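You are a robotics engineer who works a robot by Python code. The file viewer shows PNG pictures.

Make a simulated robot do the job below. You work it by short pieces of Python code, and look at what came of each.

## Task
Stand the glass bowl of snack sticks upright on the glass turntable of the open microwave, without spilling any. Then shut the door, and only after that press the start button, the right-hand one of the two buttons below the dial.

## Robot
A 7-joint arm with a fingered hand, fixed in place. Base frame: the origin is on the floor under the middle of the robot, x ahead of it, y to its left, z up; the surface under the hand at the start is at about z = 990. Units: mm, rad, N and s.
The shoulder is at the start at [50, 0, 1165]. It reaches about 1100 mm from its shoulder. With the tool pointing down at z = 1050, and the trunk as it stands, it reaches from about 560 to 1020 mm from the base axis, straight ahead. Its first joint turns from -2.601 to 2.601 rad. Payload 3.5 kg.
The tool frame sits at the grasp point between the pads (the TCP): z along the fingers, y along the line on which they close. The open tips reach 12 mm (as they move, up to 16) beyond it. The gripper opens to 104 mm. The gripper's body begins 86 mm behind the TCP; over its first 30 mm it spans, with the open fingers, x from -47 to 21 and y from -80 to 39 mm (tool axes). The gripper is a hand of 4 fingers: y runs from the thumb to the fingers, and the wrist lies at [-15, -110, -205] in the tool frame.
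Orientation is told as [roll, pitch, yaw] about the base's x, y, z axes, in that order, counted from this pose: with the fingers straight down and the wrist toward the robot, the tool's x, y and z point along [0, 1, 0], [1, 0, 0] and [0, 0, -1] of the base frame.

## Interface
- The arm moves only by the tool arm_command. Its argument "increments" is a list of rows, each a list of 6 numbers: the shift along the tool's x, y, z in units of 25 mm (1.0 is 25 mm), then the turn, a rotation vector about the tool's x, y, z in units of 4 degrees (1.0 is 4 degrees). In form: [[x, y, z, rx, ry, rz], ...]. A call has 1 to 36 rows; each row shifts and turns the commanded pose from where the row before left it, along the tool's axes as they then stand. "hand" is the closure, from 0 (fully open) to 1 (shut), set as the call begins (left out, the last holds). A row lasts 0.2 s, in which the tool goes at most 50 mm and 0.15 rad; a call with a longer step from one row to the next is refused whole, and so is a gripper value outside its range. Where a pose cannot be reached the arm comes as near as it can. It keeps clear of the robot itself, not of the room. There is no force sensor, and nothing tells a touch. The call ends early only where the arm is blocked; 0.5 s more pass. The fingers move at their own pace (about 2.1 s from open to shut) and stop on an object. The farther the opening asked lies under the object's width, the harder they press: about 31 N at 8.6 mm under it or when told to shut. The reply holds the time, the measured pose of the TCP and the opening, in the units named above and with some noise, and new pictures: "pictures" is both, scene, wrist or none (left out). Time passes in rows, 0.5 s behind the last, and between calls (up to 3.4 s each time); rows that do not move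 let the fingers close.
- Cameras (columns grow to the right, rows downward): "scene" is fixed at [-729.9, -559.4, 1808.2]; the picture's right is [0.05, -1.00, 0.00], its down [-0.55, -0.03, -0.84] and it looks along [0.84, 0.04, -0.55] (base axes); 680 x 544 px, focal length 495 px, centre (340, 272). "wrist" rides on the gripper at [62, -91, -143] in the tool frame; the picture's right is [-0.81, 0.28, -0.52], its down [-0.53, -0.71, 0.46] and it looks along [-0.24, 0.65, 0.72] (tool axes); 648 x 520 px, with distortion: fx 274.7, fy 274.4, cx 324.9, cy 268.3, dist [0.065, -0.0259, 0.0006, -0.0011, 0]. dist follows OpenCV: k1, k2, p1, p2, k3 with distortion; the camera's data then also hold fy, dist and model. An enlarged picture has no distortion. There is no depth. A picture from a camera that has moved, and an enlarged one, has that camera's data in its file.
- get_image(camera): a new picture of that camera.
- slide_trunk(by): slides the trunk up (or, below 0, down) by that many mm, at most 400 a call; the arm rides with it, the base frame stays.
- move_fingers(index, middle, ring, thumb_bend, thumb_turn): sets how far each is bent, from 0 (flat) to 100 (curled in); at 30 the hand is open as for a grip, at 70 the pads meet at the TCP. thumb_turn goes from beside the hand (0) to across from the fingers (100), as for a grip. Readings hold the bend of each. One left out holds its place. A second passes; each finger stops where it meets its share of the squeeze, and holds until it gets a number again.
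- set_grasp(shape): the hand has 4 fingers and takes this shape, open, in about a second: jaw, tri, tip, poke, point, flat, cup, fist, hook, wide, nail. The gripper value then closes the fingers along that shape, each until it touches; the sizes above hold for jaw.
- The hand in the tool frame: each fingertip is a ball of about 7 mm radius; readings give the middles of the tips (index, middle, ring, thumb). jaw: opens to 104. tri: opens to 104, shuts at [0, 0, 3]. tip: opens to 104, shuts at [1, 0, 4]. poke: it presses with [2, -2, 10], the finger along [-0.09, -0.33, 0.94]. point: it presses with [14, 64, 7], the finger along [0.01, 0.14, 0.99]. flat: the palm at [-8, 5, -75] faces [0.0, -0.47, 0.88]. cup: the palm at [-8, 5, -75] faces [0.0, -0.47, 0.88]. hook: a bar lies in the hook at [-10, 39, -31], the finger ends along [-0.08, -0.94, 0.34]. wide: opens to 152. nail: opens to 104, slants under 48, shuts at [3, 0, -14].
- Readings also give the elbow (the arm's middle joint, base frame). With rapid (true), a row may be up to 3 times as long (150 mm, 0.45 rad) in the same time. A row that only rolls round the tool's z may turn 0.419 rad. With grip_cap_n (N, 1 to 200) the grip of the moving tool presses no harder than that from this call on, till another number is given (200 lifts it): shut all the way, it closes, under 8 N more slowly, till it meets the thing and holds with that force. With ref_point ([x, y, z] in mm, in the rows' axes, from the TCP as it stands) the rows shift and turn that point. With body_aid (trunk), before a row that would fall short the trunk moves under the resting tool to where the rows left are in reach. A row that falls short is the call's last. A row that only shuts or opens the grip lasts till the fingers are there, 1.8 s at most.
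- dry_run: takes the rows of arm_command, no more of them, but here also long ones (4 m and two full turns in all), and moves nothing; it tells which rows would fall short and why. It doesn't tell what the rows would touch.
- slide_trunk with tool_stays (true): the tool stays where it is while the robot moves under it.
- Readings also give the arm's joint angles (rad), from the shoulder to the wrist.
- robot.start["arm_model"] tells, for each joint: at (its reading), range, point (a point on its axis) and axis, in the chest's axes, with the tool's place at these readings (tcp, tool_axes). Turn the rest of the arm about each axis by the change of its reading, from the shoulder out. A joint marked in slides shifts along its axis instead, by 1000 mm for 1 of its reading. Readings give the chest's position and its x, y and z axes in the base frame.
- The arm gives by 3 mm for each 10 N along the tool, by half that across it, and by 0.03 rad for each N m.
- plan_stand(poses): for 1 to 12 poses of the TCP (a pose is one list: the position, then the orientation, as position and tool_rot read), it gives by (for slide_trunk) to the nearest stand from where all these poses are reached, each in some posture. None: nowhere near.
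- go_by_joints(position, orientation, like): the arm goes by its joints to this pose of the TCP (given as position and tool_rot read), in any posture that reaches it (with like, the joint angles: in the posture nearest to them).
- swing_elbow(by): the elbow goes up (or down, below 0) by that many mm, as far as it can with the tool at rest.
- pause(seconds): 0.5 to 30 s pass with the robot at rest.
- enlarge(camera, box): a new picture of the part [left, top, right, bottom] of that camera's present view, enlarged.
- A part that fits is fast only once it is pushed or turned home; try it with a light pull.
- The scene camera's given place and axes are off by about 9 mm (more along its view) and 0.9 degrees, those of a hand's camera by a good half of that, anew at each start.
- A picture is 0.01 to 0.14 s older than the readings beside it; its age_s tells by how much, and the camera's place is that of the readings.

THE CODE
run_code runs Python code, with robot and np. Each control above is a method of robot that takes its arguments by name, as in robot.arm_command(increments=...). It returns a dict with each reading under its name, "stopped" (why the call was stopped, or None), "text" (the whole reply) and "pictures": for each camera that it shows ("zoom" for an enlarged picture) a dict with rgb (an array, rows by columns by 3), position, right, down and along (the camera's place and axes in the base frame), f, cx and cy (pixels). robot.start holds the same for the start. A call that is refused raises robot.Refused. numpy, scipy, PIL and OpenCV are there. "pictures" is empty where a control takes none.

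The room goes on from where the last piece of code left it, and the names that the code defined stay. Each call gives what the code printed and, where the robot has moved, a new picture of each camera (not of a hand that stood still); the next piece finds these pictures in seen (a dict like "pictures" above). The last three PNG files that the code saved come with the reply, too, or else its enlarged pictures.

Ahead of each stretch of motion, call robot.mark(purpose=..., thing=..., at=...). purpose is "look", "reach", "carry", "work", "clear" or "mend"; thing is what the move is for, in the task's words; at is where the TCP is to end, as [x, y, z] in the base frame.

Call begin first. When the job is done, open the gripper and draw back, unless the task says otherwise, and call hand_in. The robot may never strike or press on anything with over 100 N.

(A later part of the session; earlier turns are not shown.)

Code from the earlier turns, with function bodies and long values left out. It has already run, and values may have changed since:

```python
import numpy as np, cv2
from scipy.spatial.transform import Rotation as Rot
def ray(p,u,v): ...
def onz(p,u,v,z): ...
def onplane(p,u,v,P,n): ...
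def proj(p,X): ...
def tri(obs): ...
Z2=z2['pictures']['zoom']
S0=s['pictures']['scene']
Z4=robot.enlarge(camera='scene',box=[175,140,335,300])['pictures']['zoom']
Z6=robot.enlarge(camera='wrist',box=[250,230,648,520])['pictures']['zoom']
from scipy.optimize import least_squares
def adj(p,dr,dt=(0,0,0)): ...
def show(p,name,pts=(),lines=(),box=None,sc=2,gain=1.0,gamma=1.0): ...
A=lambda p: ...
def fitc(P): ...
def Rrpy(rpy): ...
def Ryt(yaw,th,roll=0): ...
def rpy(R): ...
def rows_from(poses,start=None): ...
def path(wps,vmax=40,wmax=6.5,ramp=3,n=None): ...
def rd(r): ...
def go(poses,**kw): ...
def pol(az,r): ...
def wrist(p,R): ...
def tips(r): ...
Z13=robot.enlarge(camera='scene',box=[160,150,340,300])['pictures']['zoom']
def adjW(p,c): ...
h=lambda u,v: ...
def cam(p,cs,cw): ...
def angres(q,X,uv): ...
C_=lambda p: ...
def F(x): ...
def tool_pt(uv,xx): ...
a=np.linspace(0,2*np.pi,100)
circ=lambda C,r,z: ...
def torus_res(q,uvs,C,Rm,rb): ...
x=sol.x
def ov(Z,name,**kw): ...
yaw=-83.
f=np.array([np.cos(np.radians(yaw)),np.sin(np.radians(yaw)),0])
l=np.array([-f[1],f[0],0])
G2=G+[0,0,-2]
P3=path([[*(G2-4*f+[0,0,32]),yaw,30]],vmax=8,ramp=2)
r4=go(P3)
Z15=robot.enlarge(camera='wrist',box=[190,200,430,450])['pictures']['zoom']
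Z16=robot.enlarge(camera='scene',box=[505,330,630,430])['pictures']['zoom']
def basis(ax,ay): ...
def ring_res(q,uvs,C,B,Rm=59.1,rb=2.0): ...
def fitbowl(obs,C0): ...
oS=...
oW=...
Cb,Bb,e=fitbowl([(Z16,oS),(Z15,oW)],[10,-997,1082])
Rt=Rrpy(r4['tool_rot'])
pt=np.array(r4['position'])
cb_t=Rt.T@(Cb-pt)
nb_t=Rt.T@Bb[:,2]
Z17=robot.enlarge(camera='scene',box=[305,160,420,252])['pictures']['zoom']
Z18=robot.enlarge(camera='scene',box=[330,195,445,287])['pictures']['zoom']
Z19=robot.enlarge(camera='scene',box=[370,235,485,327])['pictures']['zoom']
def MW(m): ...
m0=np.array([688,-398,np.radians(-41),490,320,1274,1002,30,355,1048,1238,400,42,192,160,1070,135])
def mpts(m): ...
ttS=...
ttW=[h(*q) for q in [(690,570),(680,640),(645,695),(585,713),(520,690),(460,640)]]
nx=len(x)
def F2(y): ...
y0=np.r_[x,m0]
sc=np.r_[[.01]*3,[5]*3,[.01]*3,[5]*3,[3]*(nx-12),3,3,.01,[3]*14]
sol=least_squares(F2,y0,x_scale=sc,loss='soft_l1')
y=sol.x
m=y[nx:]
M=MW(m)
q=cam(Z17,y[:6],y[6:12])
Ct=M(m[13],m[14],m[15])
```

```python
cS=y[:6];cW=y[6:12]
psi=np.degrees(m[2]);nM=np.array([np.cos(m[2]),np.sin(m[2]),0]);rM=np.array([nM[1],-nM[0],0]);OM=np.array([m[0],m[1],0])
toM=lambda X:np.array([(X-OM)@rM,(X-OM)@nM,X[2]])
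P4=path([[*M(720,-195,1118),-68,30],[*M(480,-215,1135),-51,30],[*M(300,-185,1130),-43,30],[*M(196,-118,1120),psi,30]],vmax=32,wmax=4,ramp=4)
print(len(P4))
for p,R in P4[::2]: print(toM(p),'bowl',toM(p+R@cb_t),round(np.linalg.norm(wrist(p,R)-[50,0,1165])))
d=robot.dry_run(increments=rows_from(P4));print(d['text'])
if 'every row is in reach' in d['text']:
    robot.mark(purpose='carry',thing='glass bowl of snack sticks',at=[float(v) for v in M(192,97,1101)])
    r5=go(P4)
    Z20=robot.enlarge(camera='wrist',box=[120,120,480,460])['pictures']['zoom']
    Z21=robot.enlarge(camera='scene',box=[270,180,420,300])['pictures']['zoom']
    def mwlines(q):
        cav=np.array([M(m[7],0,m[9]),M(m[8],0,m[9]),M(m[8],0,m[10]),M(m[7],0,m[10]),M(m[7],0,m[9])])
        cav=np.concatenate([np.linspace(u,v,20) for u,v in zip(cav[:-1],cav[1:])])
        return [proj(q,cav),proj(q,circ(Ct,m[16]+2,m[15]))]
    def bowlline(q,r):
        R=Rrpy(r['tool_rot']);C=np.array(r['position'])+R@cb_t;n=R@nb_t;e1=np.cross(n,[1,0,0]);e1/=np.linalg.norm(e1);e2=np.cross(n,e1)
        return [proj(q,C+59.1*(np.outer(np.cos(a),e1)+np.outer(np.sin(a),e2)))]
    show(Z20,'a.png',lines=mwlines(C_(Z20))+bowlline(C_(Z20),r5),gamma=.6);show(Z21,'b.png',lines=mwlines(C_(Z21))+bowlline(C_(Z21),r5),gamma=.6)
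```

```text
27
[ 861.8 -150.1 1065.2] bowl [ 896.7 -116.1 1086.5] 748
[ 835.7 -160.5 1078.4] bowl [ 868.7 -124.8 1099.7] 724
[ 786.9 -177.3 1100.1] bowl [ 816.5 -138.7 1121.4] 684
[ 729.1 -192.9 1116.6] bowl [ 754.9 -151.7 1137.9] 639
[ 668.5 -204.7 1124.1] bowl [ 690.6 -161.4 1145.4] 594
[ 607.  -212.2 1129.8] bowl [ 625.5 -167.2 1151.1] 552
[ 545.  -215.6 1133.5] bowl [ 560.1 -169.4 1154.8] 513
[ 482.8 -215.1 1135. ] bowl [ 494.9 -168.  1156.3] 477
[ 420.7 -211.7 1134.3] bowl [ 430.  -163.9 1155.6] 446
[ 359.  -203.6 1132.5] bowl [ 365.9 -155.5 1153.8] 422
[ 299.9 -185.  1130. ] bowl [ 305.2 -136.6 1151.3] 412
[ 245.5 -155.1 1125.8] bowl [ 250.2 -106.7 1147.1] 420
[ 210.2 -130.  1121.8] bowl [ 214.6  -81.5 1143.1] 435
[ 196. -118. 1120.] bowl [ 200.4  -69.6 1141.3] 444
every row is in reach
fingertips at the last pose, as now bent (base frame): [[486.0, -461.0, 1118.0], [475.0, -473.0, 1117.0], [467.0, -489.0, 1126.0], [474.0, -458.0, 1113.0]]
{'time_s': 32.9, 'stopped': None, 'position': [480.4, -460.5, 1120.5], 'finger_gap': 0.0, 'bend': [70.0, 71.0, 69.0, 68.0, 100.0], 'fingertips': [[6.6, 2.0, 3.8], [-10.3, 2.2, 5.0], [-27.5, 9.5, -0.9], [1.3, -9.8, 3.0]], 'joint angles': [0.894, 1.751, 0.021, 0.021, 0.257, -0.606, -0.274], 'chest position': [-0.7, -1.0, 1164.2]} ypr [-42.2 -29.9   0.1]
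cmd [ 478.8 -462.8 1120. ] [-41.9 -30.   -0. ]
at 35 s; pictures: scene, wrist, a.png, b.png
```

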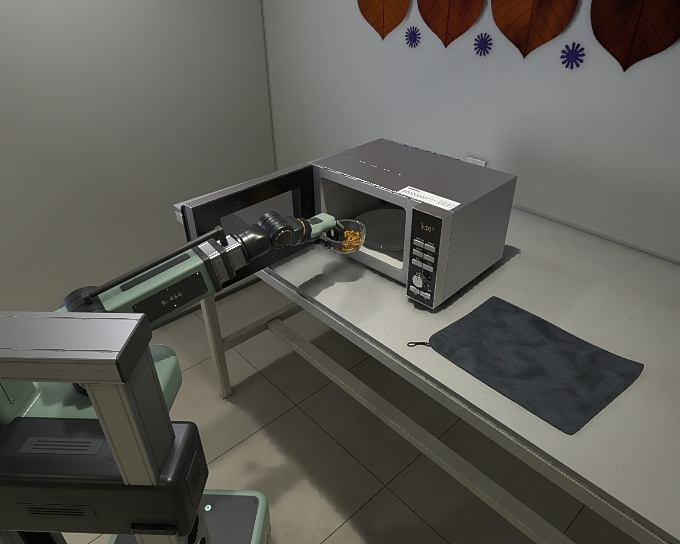

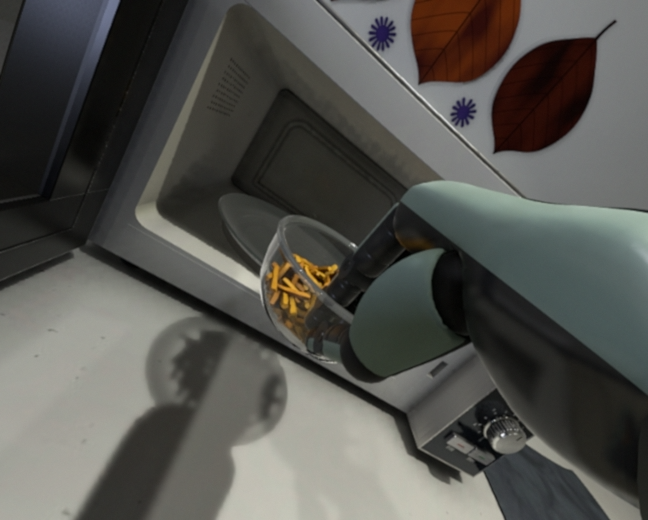

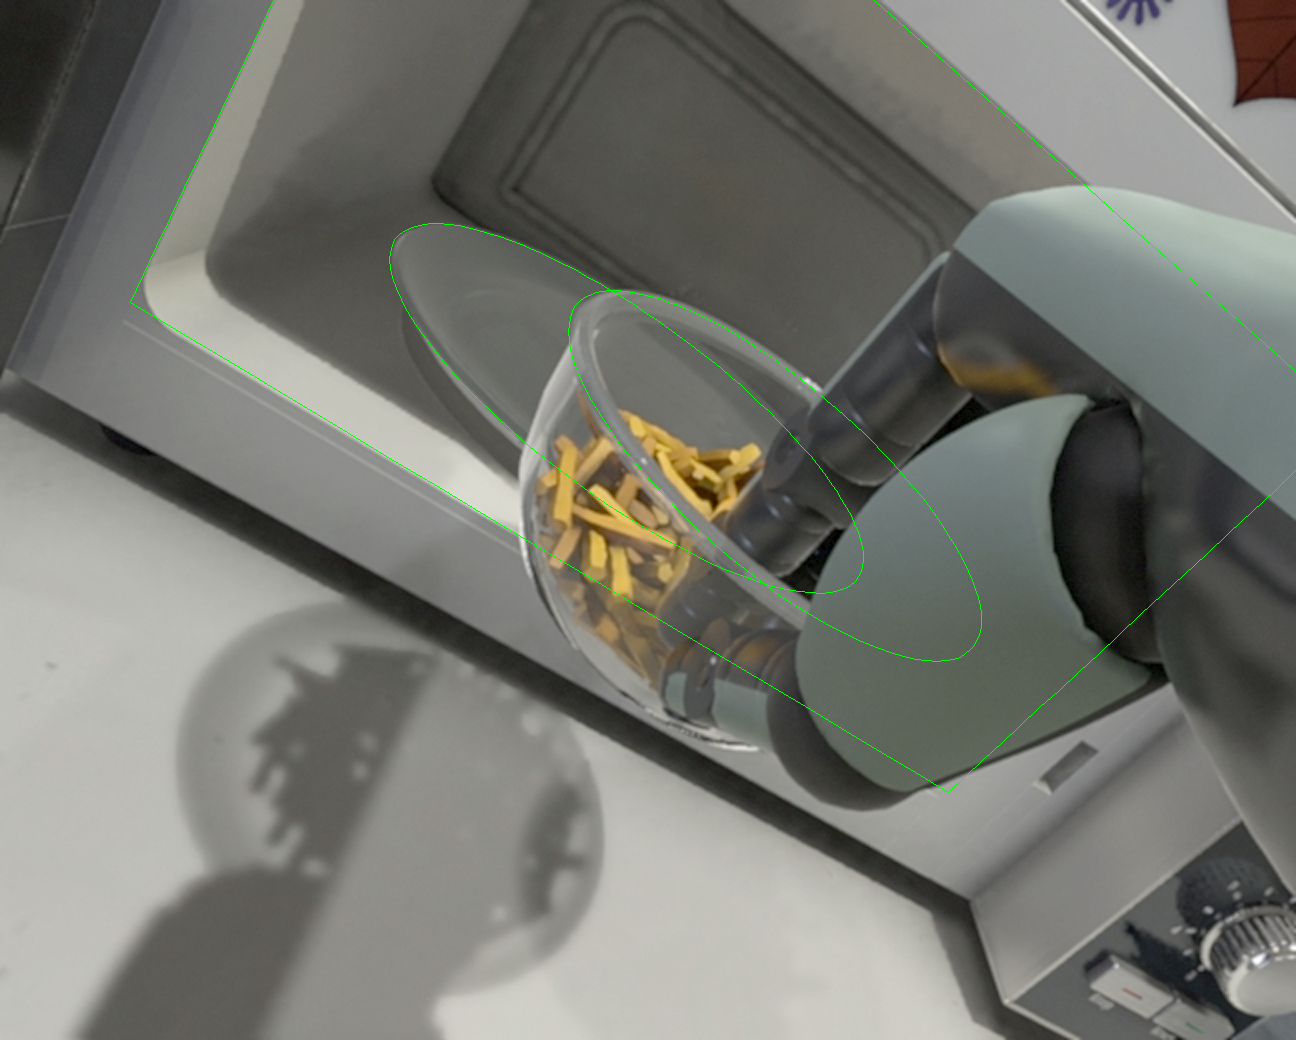

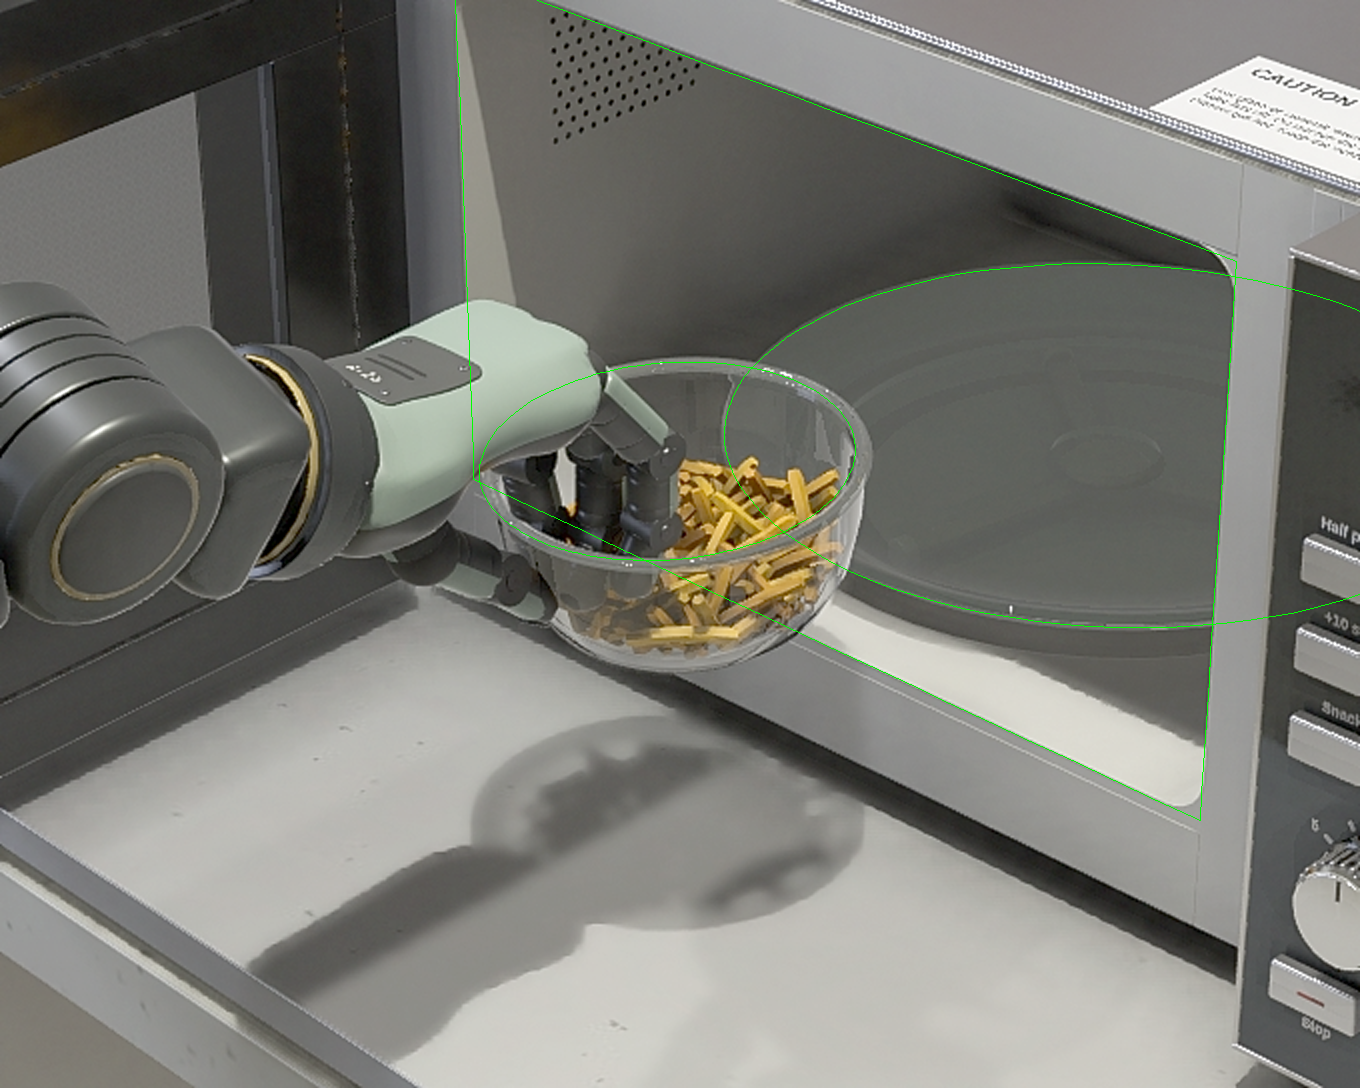

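```python
Z22=robot.enlarge(camera='wrist',box=[410,385,540,490])['pictures']['zoom']
P5=path([[*M(194,-40,1117),psi,30],[*M(193,70,1115),psi,30],[*M(193,93,1111),psi,29.3],[*M(193,96,1107),psi,28.5]],vmax=24,ramp=3)
P5+=[(M(193,96.5,z),Ryt(psi,t)) for z,t in[(1104,27.8),(1101.5,27.2),(1099.5,27)]]
for p,R in P5: print(toM(p),'flange',toM(p+R@[-15,-32.6,-156.8]),toM(p+R@[-15,-44.6,-172.8]),'back',toM(p+R@[-15,-24,-135]))
r6=go(P5)
Z23=robot.enlarge(camera='wrist',box=[190,200,430,450])['pictures']['zoom']
Z24=robot.enlarge(camera='scene',box=[315,175,430,267])['pictures']['zoom']
show(Z22,'c.png',gamma=.7)
show(Z23,'a.png',lines=bowlline(C_(Z23),r6),gamma=.55);show(Z24,'b.png',lines=bowlline(C_(Z24),r6),gamma=.55)
```

```text
[ 195.8 -112.6 1119.7] flange [ 210.8 -219.2 1239.2] [ 210.8 -237.6 1247.1] back [ 210.8 -200.9 1224.7]
[ 195.5 -101.8 1119.3] flange [ 210.5 -208.4 1238.7] [ 210.5 -226.8 1246.6] back [ 210.5 -190.1 1224.2]
[ 195.   -85.6 1118.6] flange [ 210.  -192.2 1238. ] [ 210.  -210.6 1245.9] back [ 210.  -173.8 1223.5]
[ 194.5  -63.9 1117.7] flange [ 209.5 -170.5 1237.2] [ 209.5 -188.9 1245.1] back [ 209.5 -152.2 1222.6]
[ 194.   -42.3 1117.1] flange [ 209.  -148.9 1236.6] [ 209.  -167.3 1244.4] back [ 209.  -130.5 1222. ]
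[ 193.7  -20.6 1116.6] flange [ 208.7 -127.2 1236.1] [ 208.7 -145.6 1244. ] back [ 208.7 -108.9 1221.5]
[ 193.4    1.1 1116.3] flange [ 208.4 -105.6 1235.8] [ 208.4 -124.  1243.7] back [ 208.4  -87.2 1221.3]
[ 193.2   22.7 1116.1] flange [ 208.2  -83.9 1235.6] [ 208.2 -102.3 1243.5] back [ 208.2  -65.6 1221. ]
[ 193.1   44.4 1115.8] flange [ 208.1  -62.3 1235.3] [ 208.1  -80.6 1243.1] back [ 208.1  -43.9 1220.7]
[ 193.    66.  1115.2] flange [ 208.   -40.6 1234.6] [ 208.   -59.  1242.5] back [ 208.   -22.2 1220.1]
[ 193.    82.2 1113.9] flange [ 208.   -24.  1233.7] [ 208.   -42.4 1241.6] back [ 208.    -5.7 1219. ]
[ 193.    92.7 1111.1] flange [ 208.   -12.5 1231.9] [ 208.   -30.8 1240. ] back [ 208.     5.6 1217.1]
[ 193.   96. 1107.] flange [ 208.    -7.5 1229.2] [ 208.   -25.6 1237.6] back [ 208.    10.5 1214.2]
[ 193.    96.5 1104. ] flange [ 208.    -5.5 1227.5] [ 208.   -23.5 1236.1] back [ 208.    12.3 1212.2]
[ 193.    96.5 1101.5] flange [ 208.    -4.2 1226.1] [ 208.   -22.2 1234.8] back [ 208.    13.4 1210.6]
[ 193.    96.5 1099.5] flange [ 208.    -3.7 1224.4] [ 208.   -21.7 1233.2] back [ 208.    13.8 1208.9]
{'time_s': 43.4, 'stopped': None, 'position': [641.1, -604.2, 1099.1], 'finger_gap': 0.0, 'bend': [70.0, 71.0, 69.0, 68.0, 100.0], 'fingertips': [[6.6, 2.0, 3.8], [-10.3, 2.2, 5.0], [-27.5, 9.5, -0.9], [1.0, -8.5, 2.4]], 'joint angles': [0.836, 1.674, 0.129, 0.129, 0.168, -0.562, -0.188], 'chest position': [-0.4, -1.3, 1164.1]} ypr [-42.1 -27.2  -0.1]
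cmd [ 640.5 -603.8 1099.5] [-41.9 -27.    0. ]
at 45 s; pictures: scene, wrist, c.png, a.png, b.png
```

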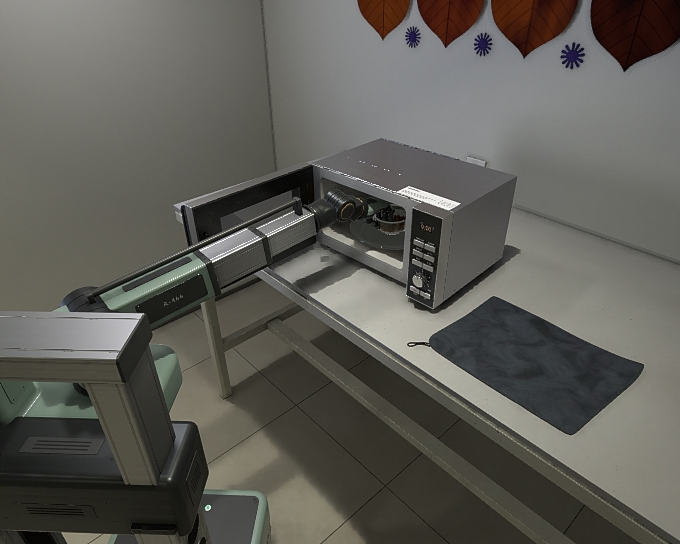

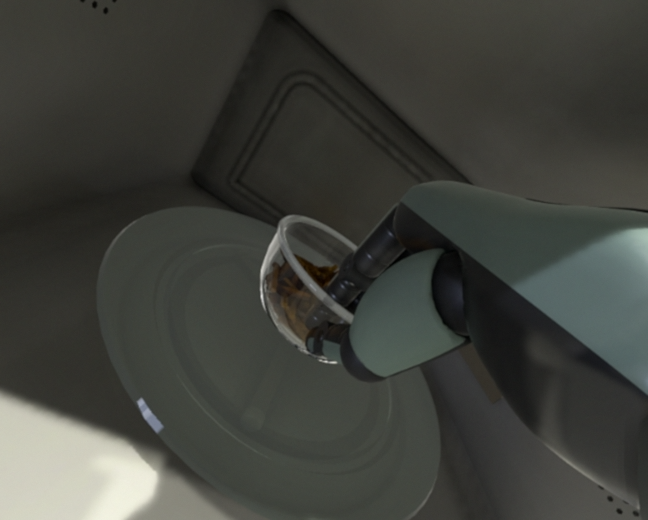

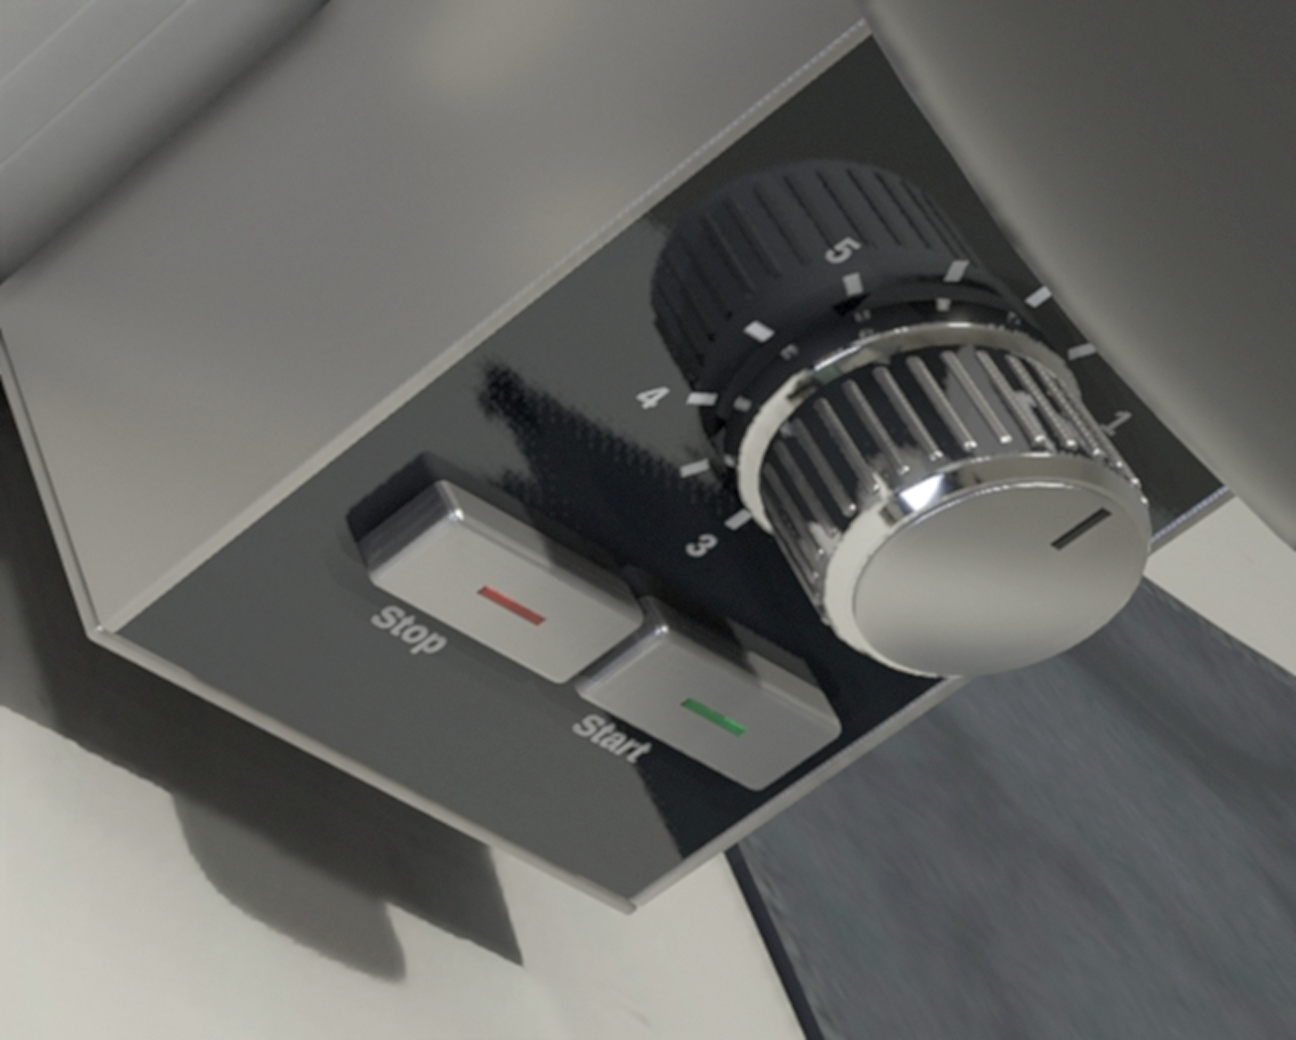

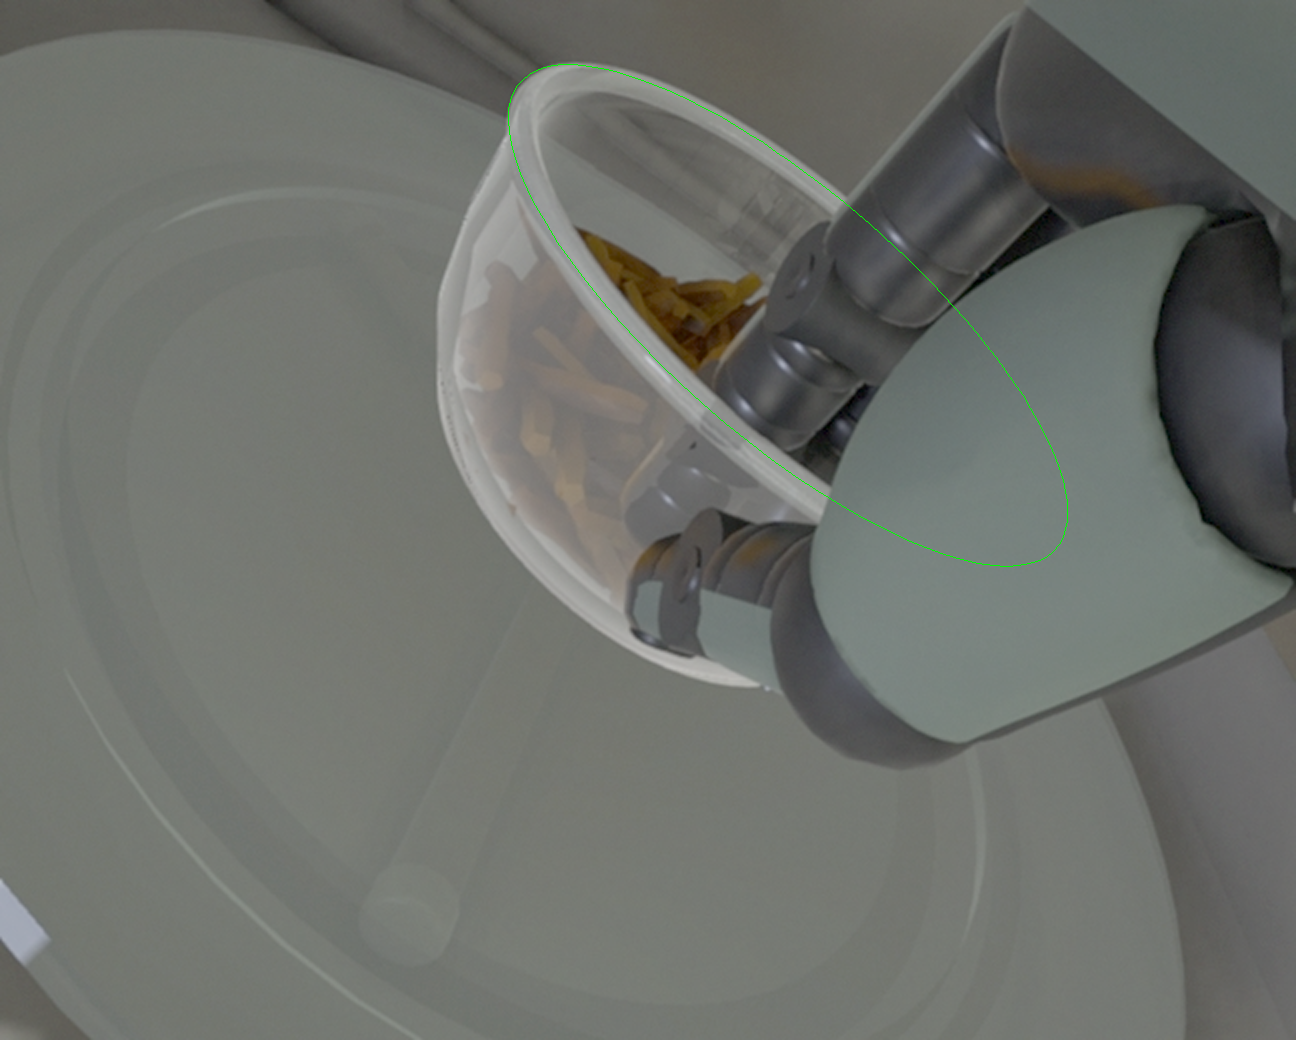

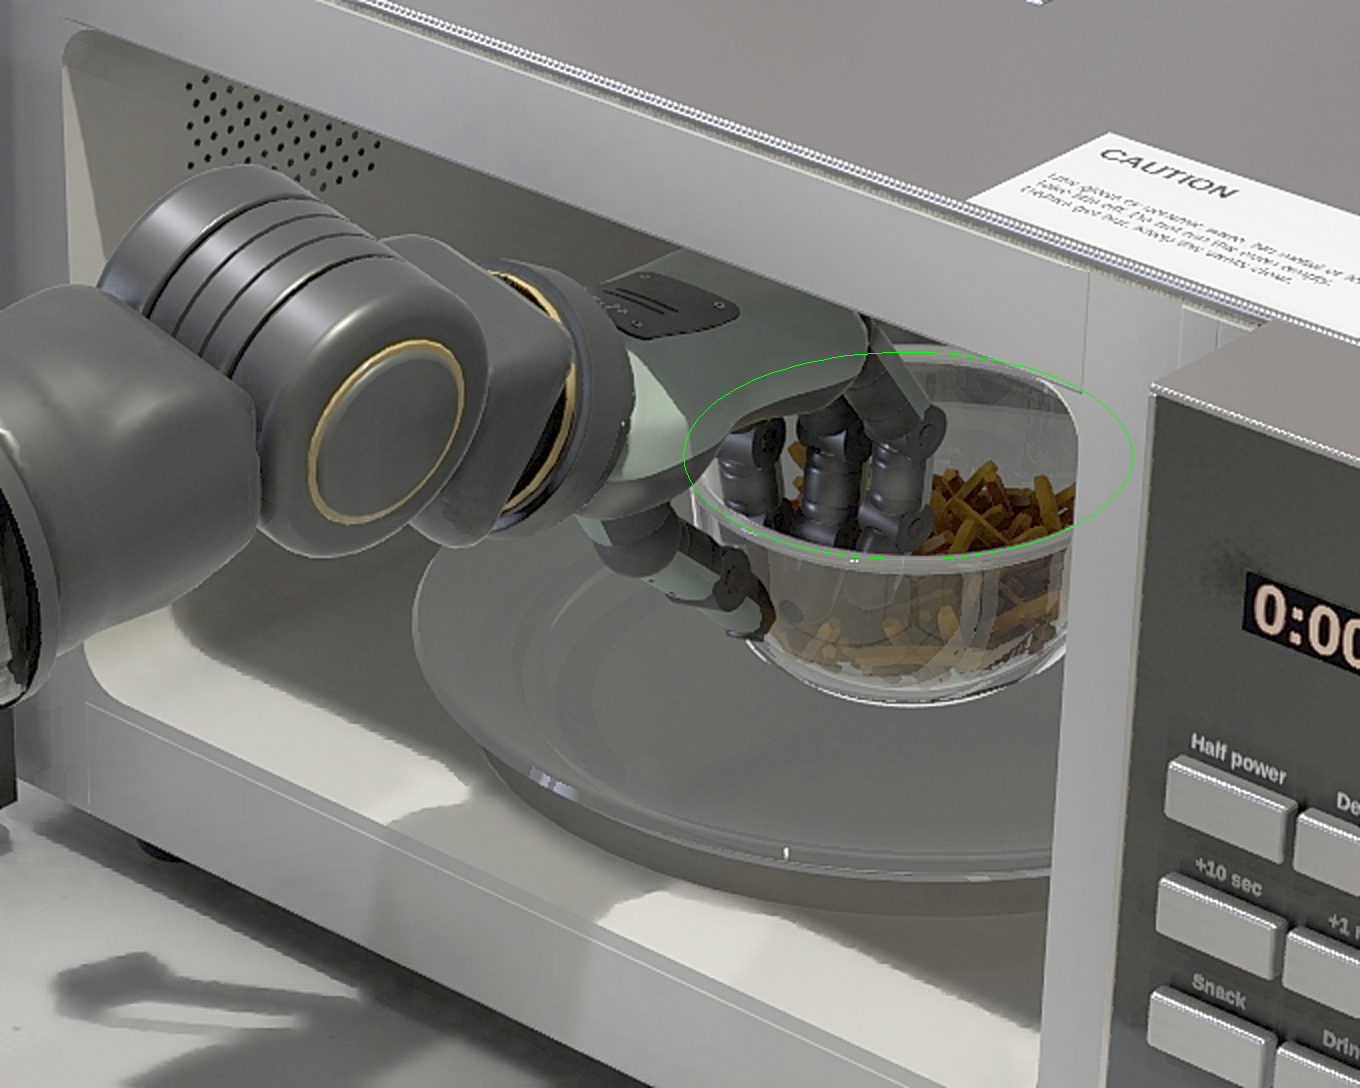

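```python
r7=go([(M(193,96.5,1098),Ryt(psi,26.7)),(M(193,96.5,1096.5),Ryt(psi,26.5))])
Z25=robot.enlarge(camera='wrist',box=[190,200,430,450])['pictures']['zoom']
Z26=robot.enlarge(camera='scene',box=[315,175,430,267])['pictures']['zoom']
show(Z25,'a.png',lines=bowlline(C_(Z25),r7),gamma=.55)
def shift(Za,Zb,box):
    x0,y0,x1,y1=box;g=lambda Z:cv2.cvtColor(Z['rgb'],cv2.COLOR_RGB2GRAY).astype(np.float32)
    A_,B_=g(Za)[y0:y1,x0:x1].copy(),g(Zb)[y0:y1,x0:x1].copy()
    w=np.eye(2,3,dtype=np.float32);cc,w=cv2.findTransformECC(A_,B_,w,cv2.MOTION_TRANSLATION);return np.round(w[:,2],2).tolist(),round(cc,3)
print('scene bowl',shift(Z24,Z26,(400,300,520,360)),'hand',shift(Z24,Z26,(300,150,420,200)),'px/mm',proj(Z24,[[680,-640,1100],[680,-640,1099]]))
print('wrist bowl',shift(Z23,Z25,(210,20,370,250)))
```

```text
{'time_s': 50.4, 'stopped': None, 'position': [640.2, -603.2, 1097.9], 'finger_gap': 0.0, 'bend': [70.0, 71.0, 70.0, 68.0, 100.0], 'fingertips': [[6.6, 2.0, 3.8], [-10.3, 2.2, 5.0], [-27.5, 9.5, -0.9], [1.0, -8.5, 2.4]], 'joint angles': [0.836, 1.674, 0.129, 0.129, 0.166, -0.576, -0.187], 'chest position': [-0.6, -1.0, 1164.2]} ypr [-41.9 -26.4  -0.2]
cmd [ 640.5 -603.8 1096.5] [-41.9 -26.5   0. ]
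scene bowl ([-0.7799999713897705, 0.2800000011920929], 0.975) hand ([1.649999976158142, 1.25], 0.99) px/mm [[427.1 239.7]
 [427.  241.4]]
wrist bowl ([1.7200000286102295, -2.859999895095825], 0.873)
at 52 s; pictures: scene, wrist, a.png
```

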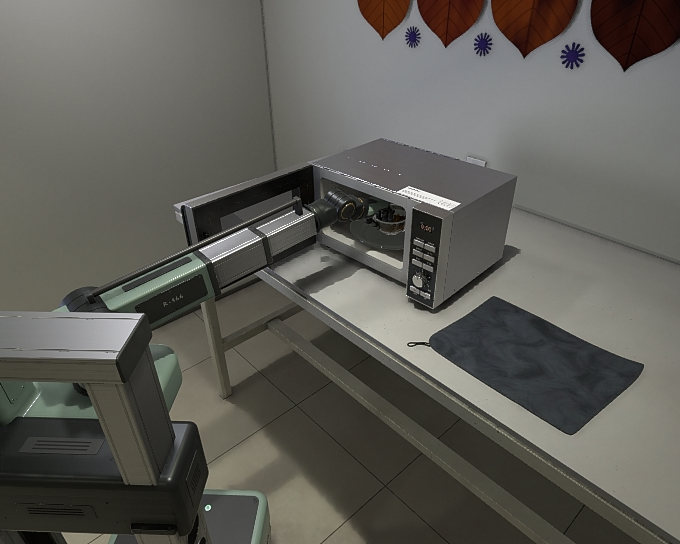

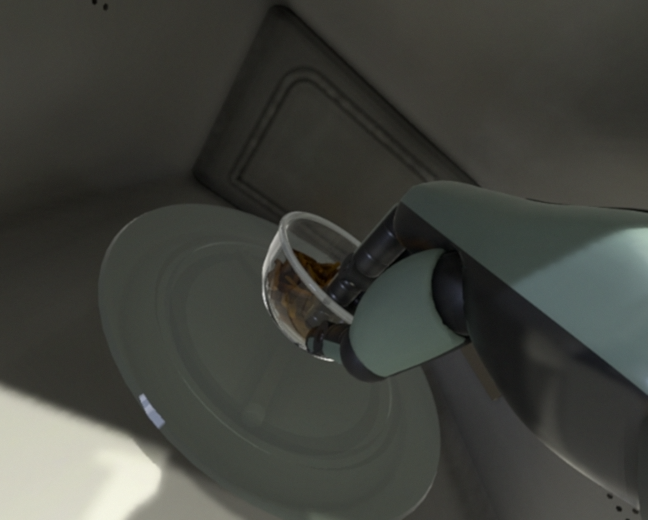

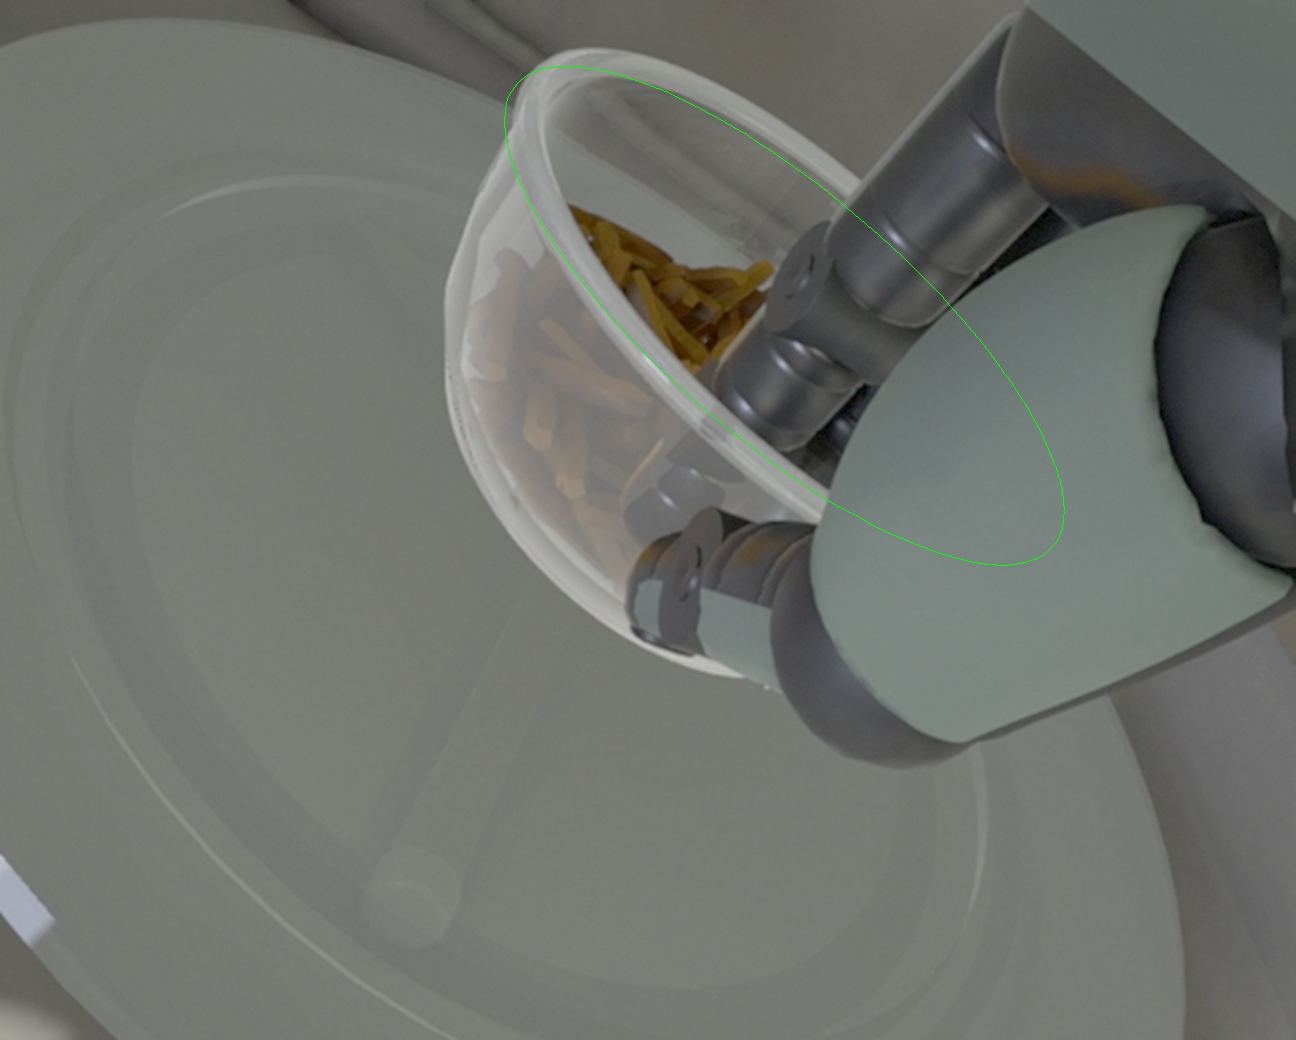

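```python
robot.mark(purpose='clear',thing='glass bowl of snack sticks',at=[float(v) for v in M(150,-160,1230)])
r8=go([(M(193,96.5,1097),Ryt(psi,26.5)),(M(193,96.5,1097.5),Ryt(psi,26.5)),(M(193,96,1098.5),Ryt(psi,27)),(M(193,95.5,1101),Ryt(psi,28))],hand=0.48)
Z25=robot.enlarge(camera='wrist',box=[190,200,430,450])['pictures']['zoom']
Z27=robot.enlarge(camera='scene',box=[315,175,430,267])['pictures']['zoom']
show(Z25,'a.png',gamma=.55);show(Z27,'b.png',gamma=.55)
print([toM(t) for t in tips(r8)])
q=C_(Z13)
for n,uv in dict(free_in_top=(262,421),free_out_top=(206,394),hinge_in_top=(1122,104),hinge_out_top=(1072,86)).items(): print(n,toM(onz(q,*h(*uv),1272)))
q=C_(Z4)
for n,uv in dict(free_in_b=(188,526.5),hinge_in_b=(549,349.5),free_out_b=(159,509)).items(): print(n,toM(onz(q,*uv,1007)),toM(onz(q,*uv,1010)))
print('start',tri([(C_(Z19),*h(649,712)),(C_(Z22),*h(714,717))]),toM(tri([(C_(Z19),*h(649,712)),(C_(Z22),*h(714,717))])[0]))
print('stop',toM(tri([(C_(Z19),*h(527,653)),(C_(Z22),*h(511,605))])[0]))
print('dial',toM(tri([(C_(Z19),*h(560,551)),(C_(Z22),*h(1000,578))])[0]),toM(tri([(C_(Z19),*h(562,499)),(C_(Z22),*h(1108,511))])[0]))
print('panel br',toM(tri([(C_(Z19),*h(746,875)),(C_(Z22),*h(631,908))])[0]),'bl',toM(tri([(C_(Z19),*h(429,713)),(C_(Z22),*h(99,633))])[0]))
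print('table edge',[toM(onz(C_(S0),u,v,989)) for u,v in [(265,268),(400,350),(660,527)]])
```

```text
{'time_s': 55.1, 'stopped': None, 'position': [640.0, -604.0, 1101.2], 'finger_gap': 54.1, 'bend': [49.0, 49.0, 49.0, 50.0, 100.0], 'fingertips': [[5.8, 34.0, 4.0], [-10.9, 33.7, 4.2], [-27.5, 33.9, 0.4], [-0.3, -35.1, 3.2]], 'joint angles': [0.838, 1.672, 0.127, 0.127, 0.18, -0.55, -0.199], 'chest position': [-0.6, -1.1, 1164.2]} ypr [-42. -28.   0.]
cmd [ 639.8 -603.2 1101. ] [-41.9 -28.   -0. ]
[array([ 187.8,  128.1, 1113.6]), array([ 204.5,  127.9, 1113.3]), array([ 221. ,  126.3, 1116.7]), array([ 193.7,   66.7, 1081.9])]
free_in_top [   8.7 -418.  1272. ]
free_out_top [ -25.3 -419.6 1272. ]
hinge_in_top [   3.8   -9.1 1272. ]
hinge_out_top [ -27.3   -9.  1272. ]
free_in_b [  14.5 -417.2 1007. ] [  18.5 -419.3 1010. ]
hinge_in_b [  15.8  -11.7 1007. ] [  19.8  -15.2 1010. ]
free_out_b [ -24.9 -419.9 1007. ] [ -20.7 -421.9 1010. ]
start (array([ 345.6, -717.8, 1040.3]), [0.6, 0.6]) [ 474.8  -47.  1040.3]
stop [ 440.9  -47.1 1040.2]
dial [ 457.7  -62.2 1083.5] [ 457.4  -62.8 1097.2]
panel br [ 501.7  -42.4 1006.5] bl [ 411.7  -42.7 1006.6]
table edge [array([  -8.8, -207.8,  989. ]), array([ 528.6, -214.9,  989. ]), array([1119.2, -259.5,  989. ])]
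at 55 s; pictures: scene, wrist, a.png, b.png
```

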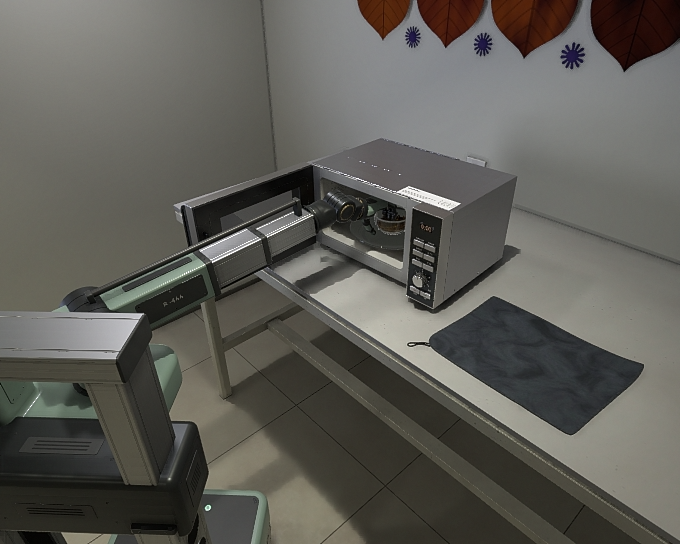

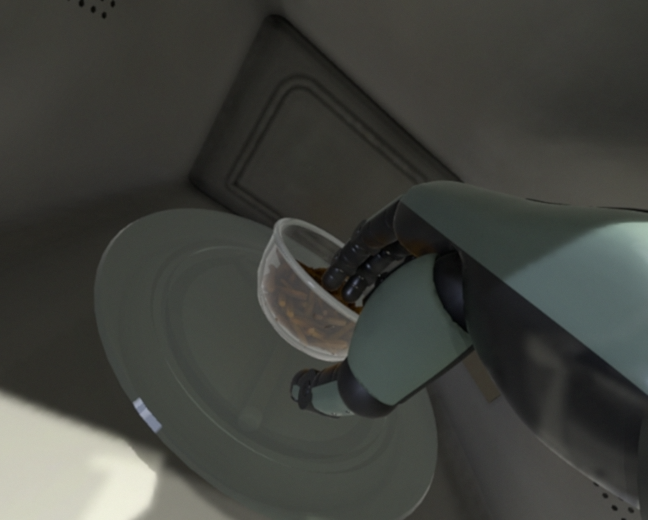

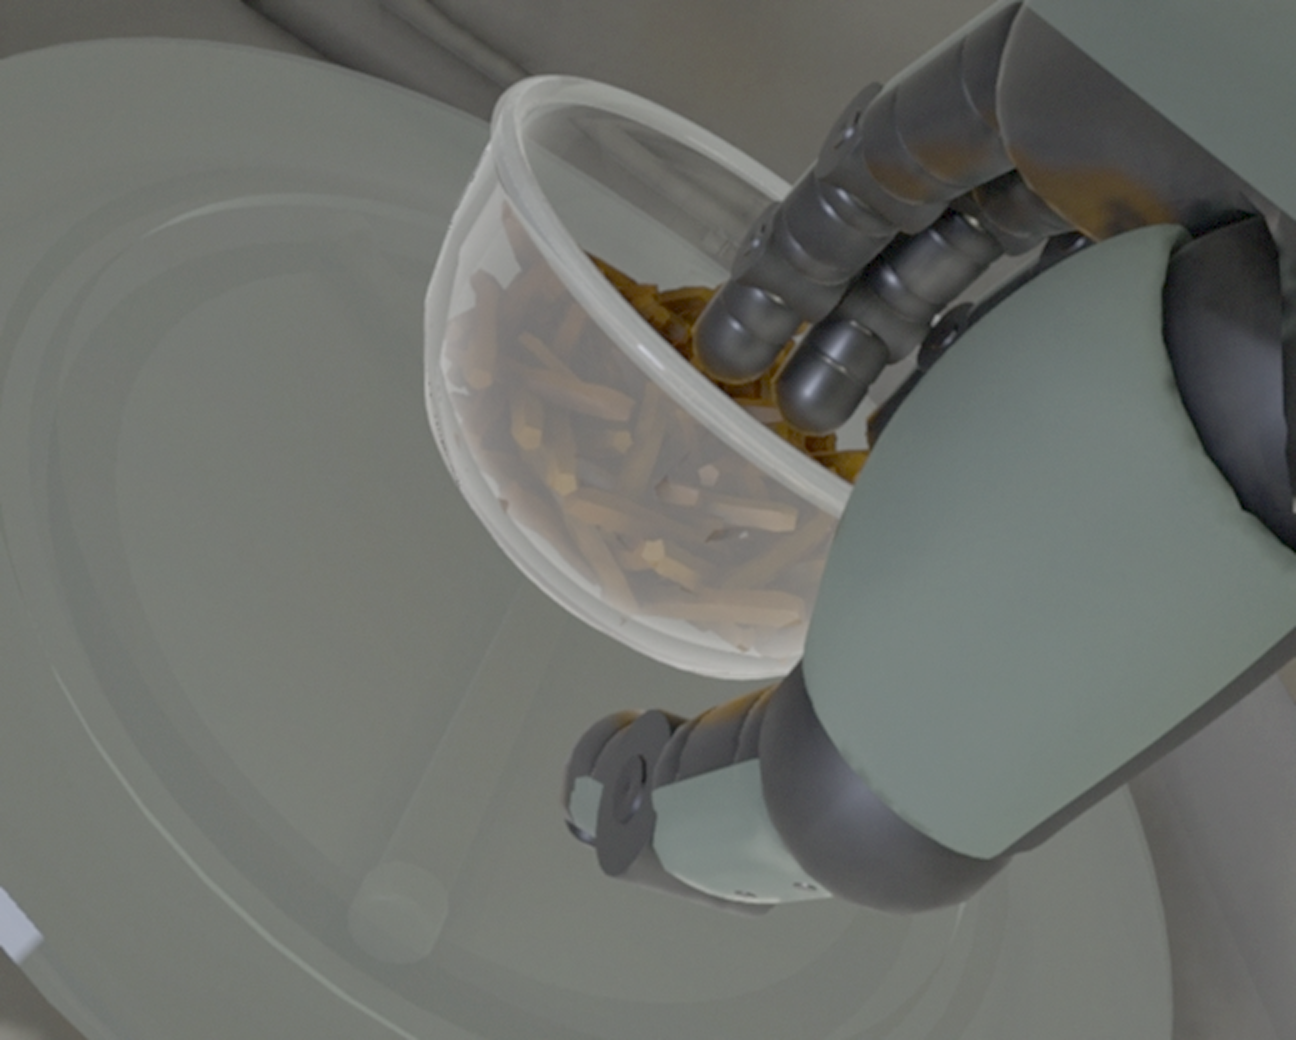

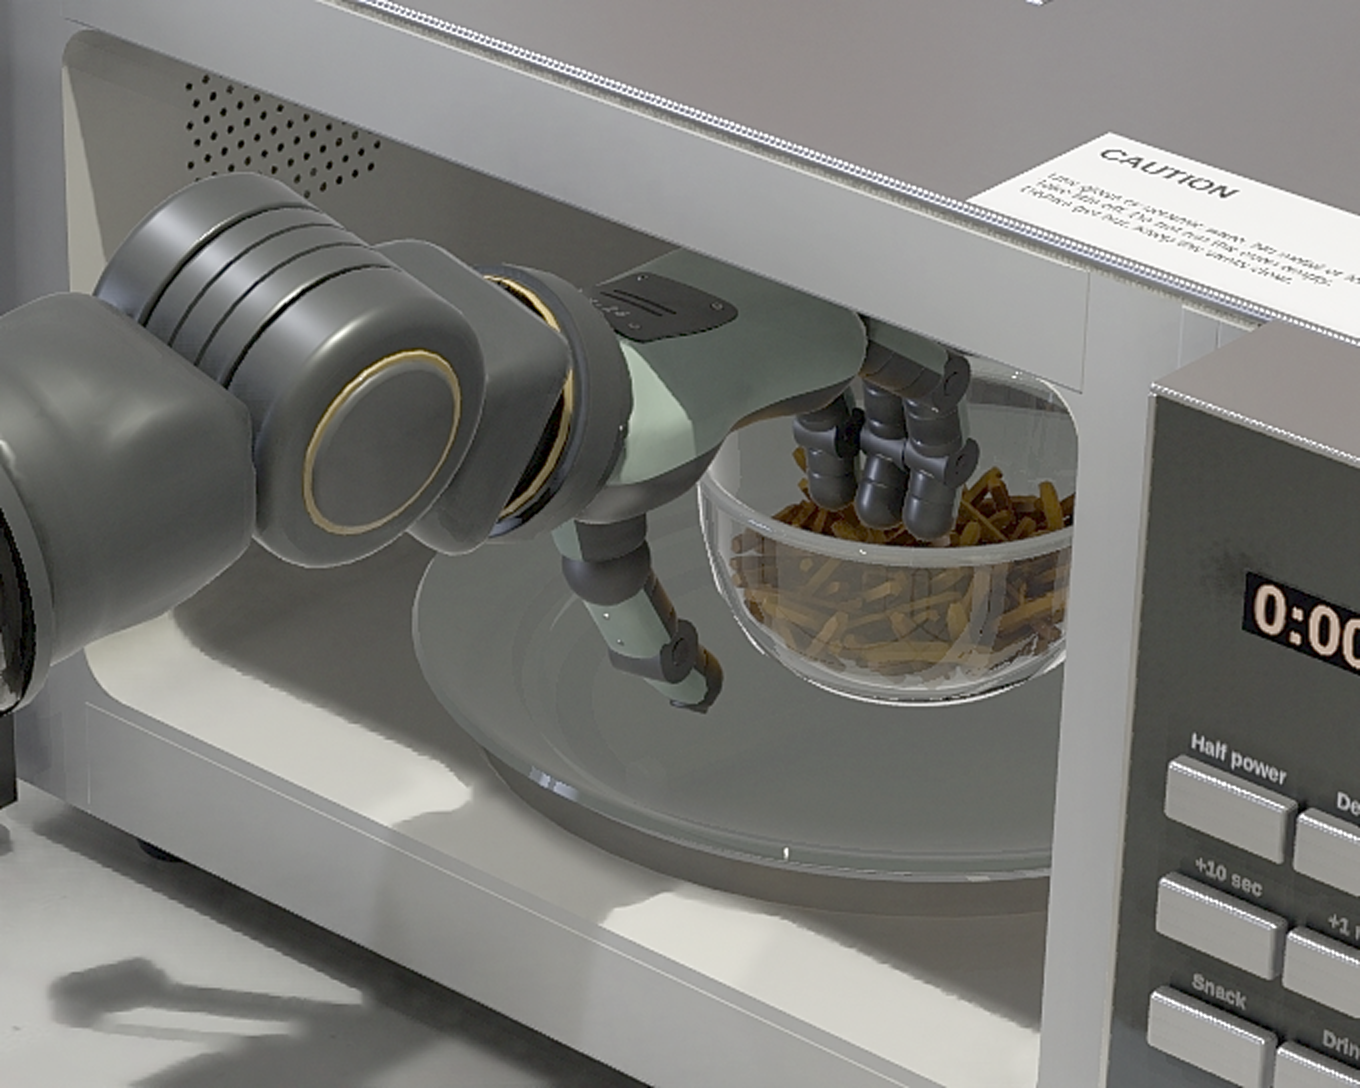

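```python
P6=path([[*M(193,86,1122),psi,38],[*M(192,40,1125),psi,39],[*M(186,-70,1135),psi,38],[*M(165,-165,1215),psi-6,33],[*M(105,-235,1315),psi-18,28]],vmax=36,wmax=3.5,ramp=3)
for p,R in P6: print(toM(p),'tip',toM(p+R@[-11,34,4]),'thumb z',round((p+R@[0,-35,3])[2]),'flange',toM(p+R@[-15,-32.6,-156.8])[1:],'knuckle',toM(p+R@[-11,40,-85])[1:],'cam',toM(p+R@[62,-91,-143]),round(np.linalg.norm(wrist(p,R)-[50,0,1165])))
print(robot.dry_run(increments=rows_from(P6))['text'])
```

```text
[ 193.    95.5 1102.7] tip [ 204.   127.2 1115.6] thumb z 1083 flange [  -8.8 1224.3] knuckle [  89.5 1196.5] cam [ 131.   -53.2 1184. ] 653
[ 193.    95.2 1106.2] tip [ 204.   126.5 1120. ] thumb z 1086 flange [ -12.6 1224.6] knuckle [  86.4 1199.7] cam [ 131.   -55.9 1183. ] 649
[ 193.    94.2 1111.4] tip [ 204.   124.8 1126.6] thumb z 1090 flange [ -18.8 1224.8] knuckle [  81.2 1204.4] cam [ 131.   -60.2 1181.4] 643
[ 193.    90.4 1118.6] tip [ 204.   120.1 1135.6] thumb z 1095 flange [ -29.2 1225.1] knuckle [  71.9 1210.7] cam [ 131.   -67.9 1179.2] 632
[ 192.7   65.5 1123.7] tip [ 203.7   94.6 1141.9] thumb z 1099 flange [ -58.  1225.6] knuckle [  43.6 1215. ] cam [ 130.7  -94.9 1178.3] 604
[ 191.7   30.3 1125.7] tip [ 202.7   59.3 1144. ] thumb z 1101 flange [ -93.7 1227.1] knuckle [   7.9 1216.9] cam [ 129.7 -130.4 1179.6] 569
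[ 190.7   -4.9 1128. ] tip [ 201.7   24.1 1146.2] thumb z 1104 flange [-128.6 1229.8] knuckle [ -27.  1219.3] cam [ 128.7 -165.4 1182.4] 534
[ 189.1  -40.  1130.9] tip [ 200.1  -10.9 1148.9] thumb z 1107 flange [-163.  1233.4] knuckle [ -61.5 1222.3] cam [ 127.1 -200.2 1186.3] 500
[ 185.3  -74.7 1136.1] tip [ 196.3  -45.4 1153.8] thumb z 1112 flange [-196.8 1239.8] knuckle [ -95.4 1227.7] cam [ 123.3 -234.3 1193. ] 468
[ 181.8 -105.6 1152.4] tip [ 193.3  -76.2 1169.5] thumb z 1129 flange [-225.8 1258.4] knuckle [-124.6 1244.4] cam [ 117.  -263.  1212.4] 442
[ 177.9 -131.6 1175.9] tip [ 190.3 -102.1 1192.3] thumb z 1153 flange [-249.4 1285. ] knuckle [-148.5 1268.4] cam [ 108.5 -285.3 1240. ] 424
[ 171.  -154.4 1201.9] tip [ 184.5 -124.9 1217.4] thumb z 1180 flange [-269.5 1314.1] knuckle [-169.2 1294.8] cam [  96.1 -303.7 1270.2] 414
[ 158.  -174.8 1227.5] tip [ 172.7 -145.6 1242.3] thumb z 1206 flange [-287.2 1342.6] knuckle [-187.7 1320.7] cam [  77.2 -319.2 1299.7] 409
[ 143.2 -194.1 1253.1] tip [ 159.5 -165.3 1267.2] thumb z 1233 flange [-303.7 1370.8] knuckle [-205.3 1346.6] cam [  55.9 -332.7 1328.9] 409
[ 127.9 -212.1 1278.7] tip [ 145.8 -183.9 1292.1] thumb z 1259 flange [-318.7 1398.8] knuckle [-221.7 1372.4] cam [  33.5 -344.  1357.9] 416
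[ 116.5 -224.1 1297.1] tip [ 135.6 -196.5 1310. ] thumb z 1278 flange [-328.4 1418.8] knuckle [-232.8 1390.9] cam [  16.9 -350.7 1378.6] 424
[ 108.9 -231.5 1309.1] tip [ 128.8 -204.3 1321.7] thumb z 1290 flange [-334.3 1431.8] knuckle [-239.5 1402.9] cam [   5.9 -354.4 1392. ] 430
[ 105. -235. 1315.] tip [ 125.3 -208.1 1327.4] thumb z 1296 flange [-337.  1438.1] knuckle [-242.8 1408.8] cam [   0.5 -356.1 1398.5] 434
every row is in reach
fingertips at the last pose, as now bent (base frame): [[474.0, -342.0, 1328.0], [459.0, -350.0, 1328.0], [445.0, -357.0, 1330.0], [438.0, -292.0, 1296.0]]
at 55 s; pictures: scene, wrist
```

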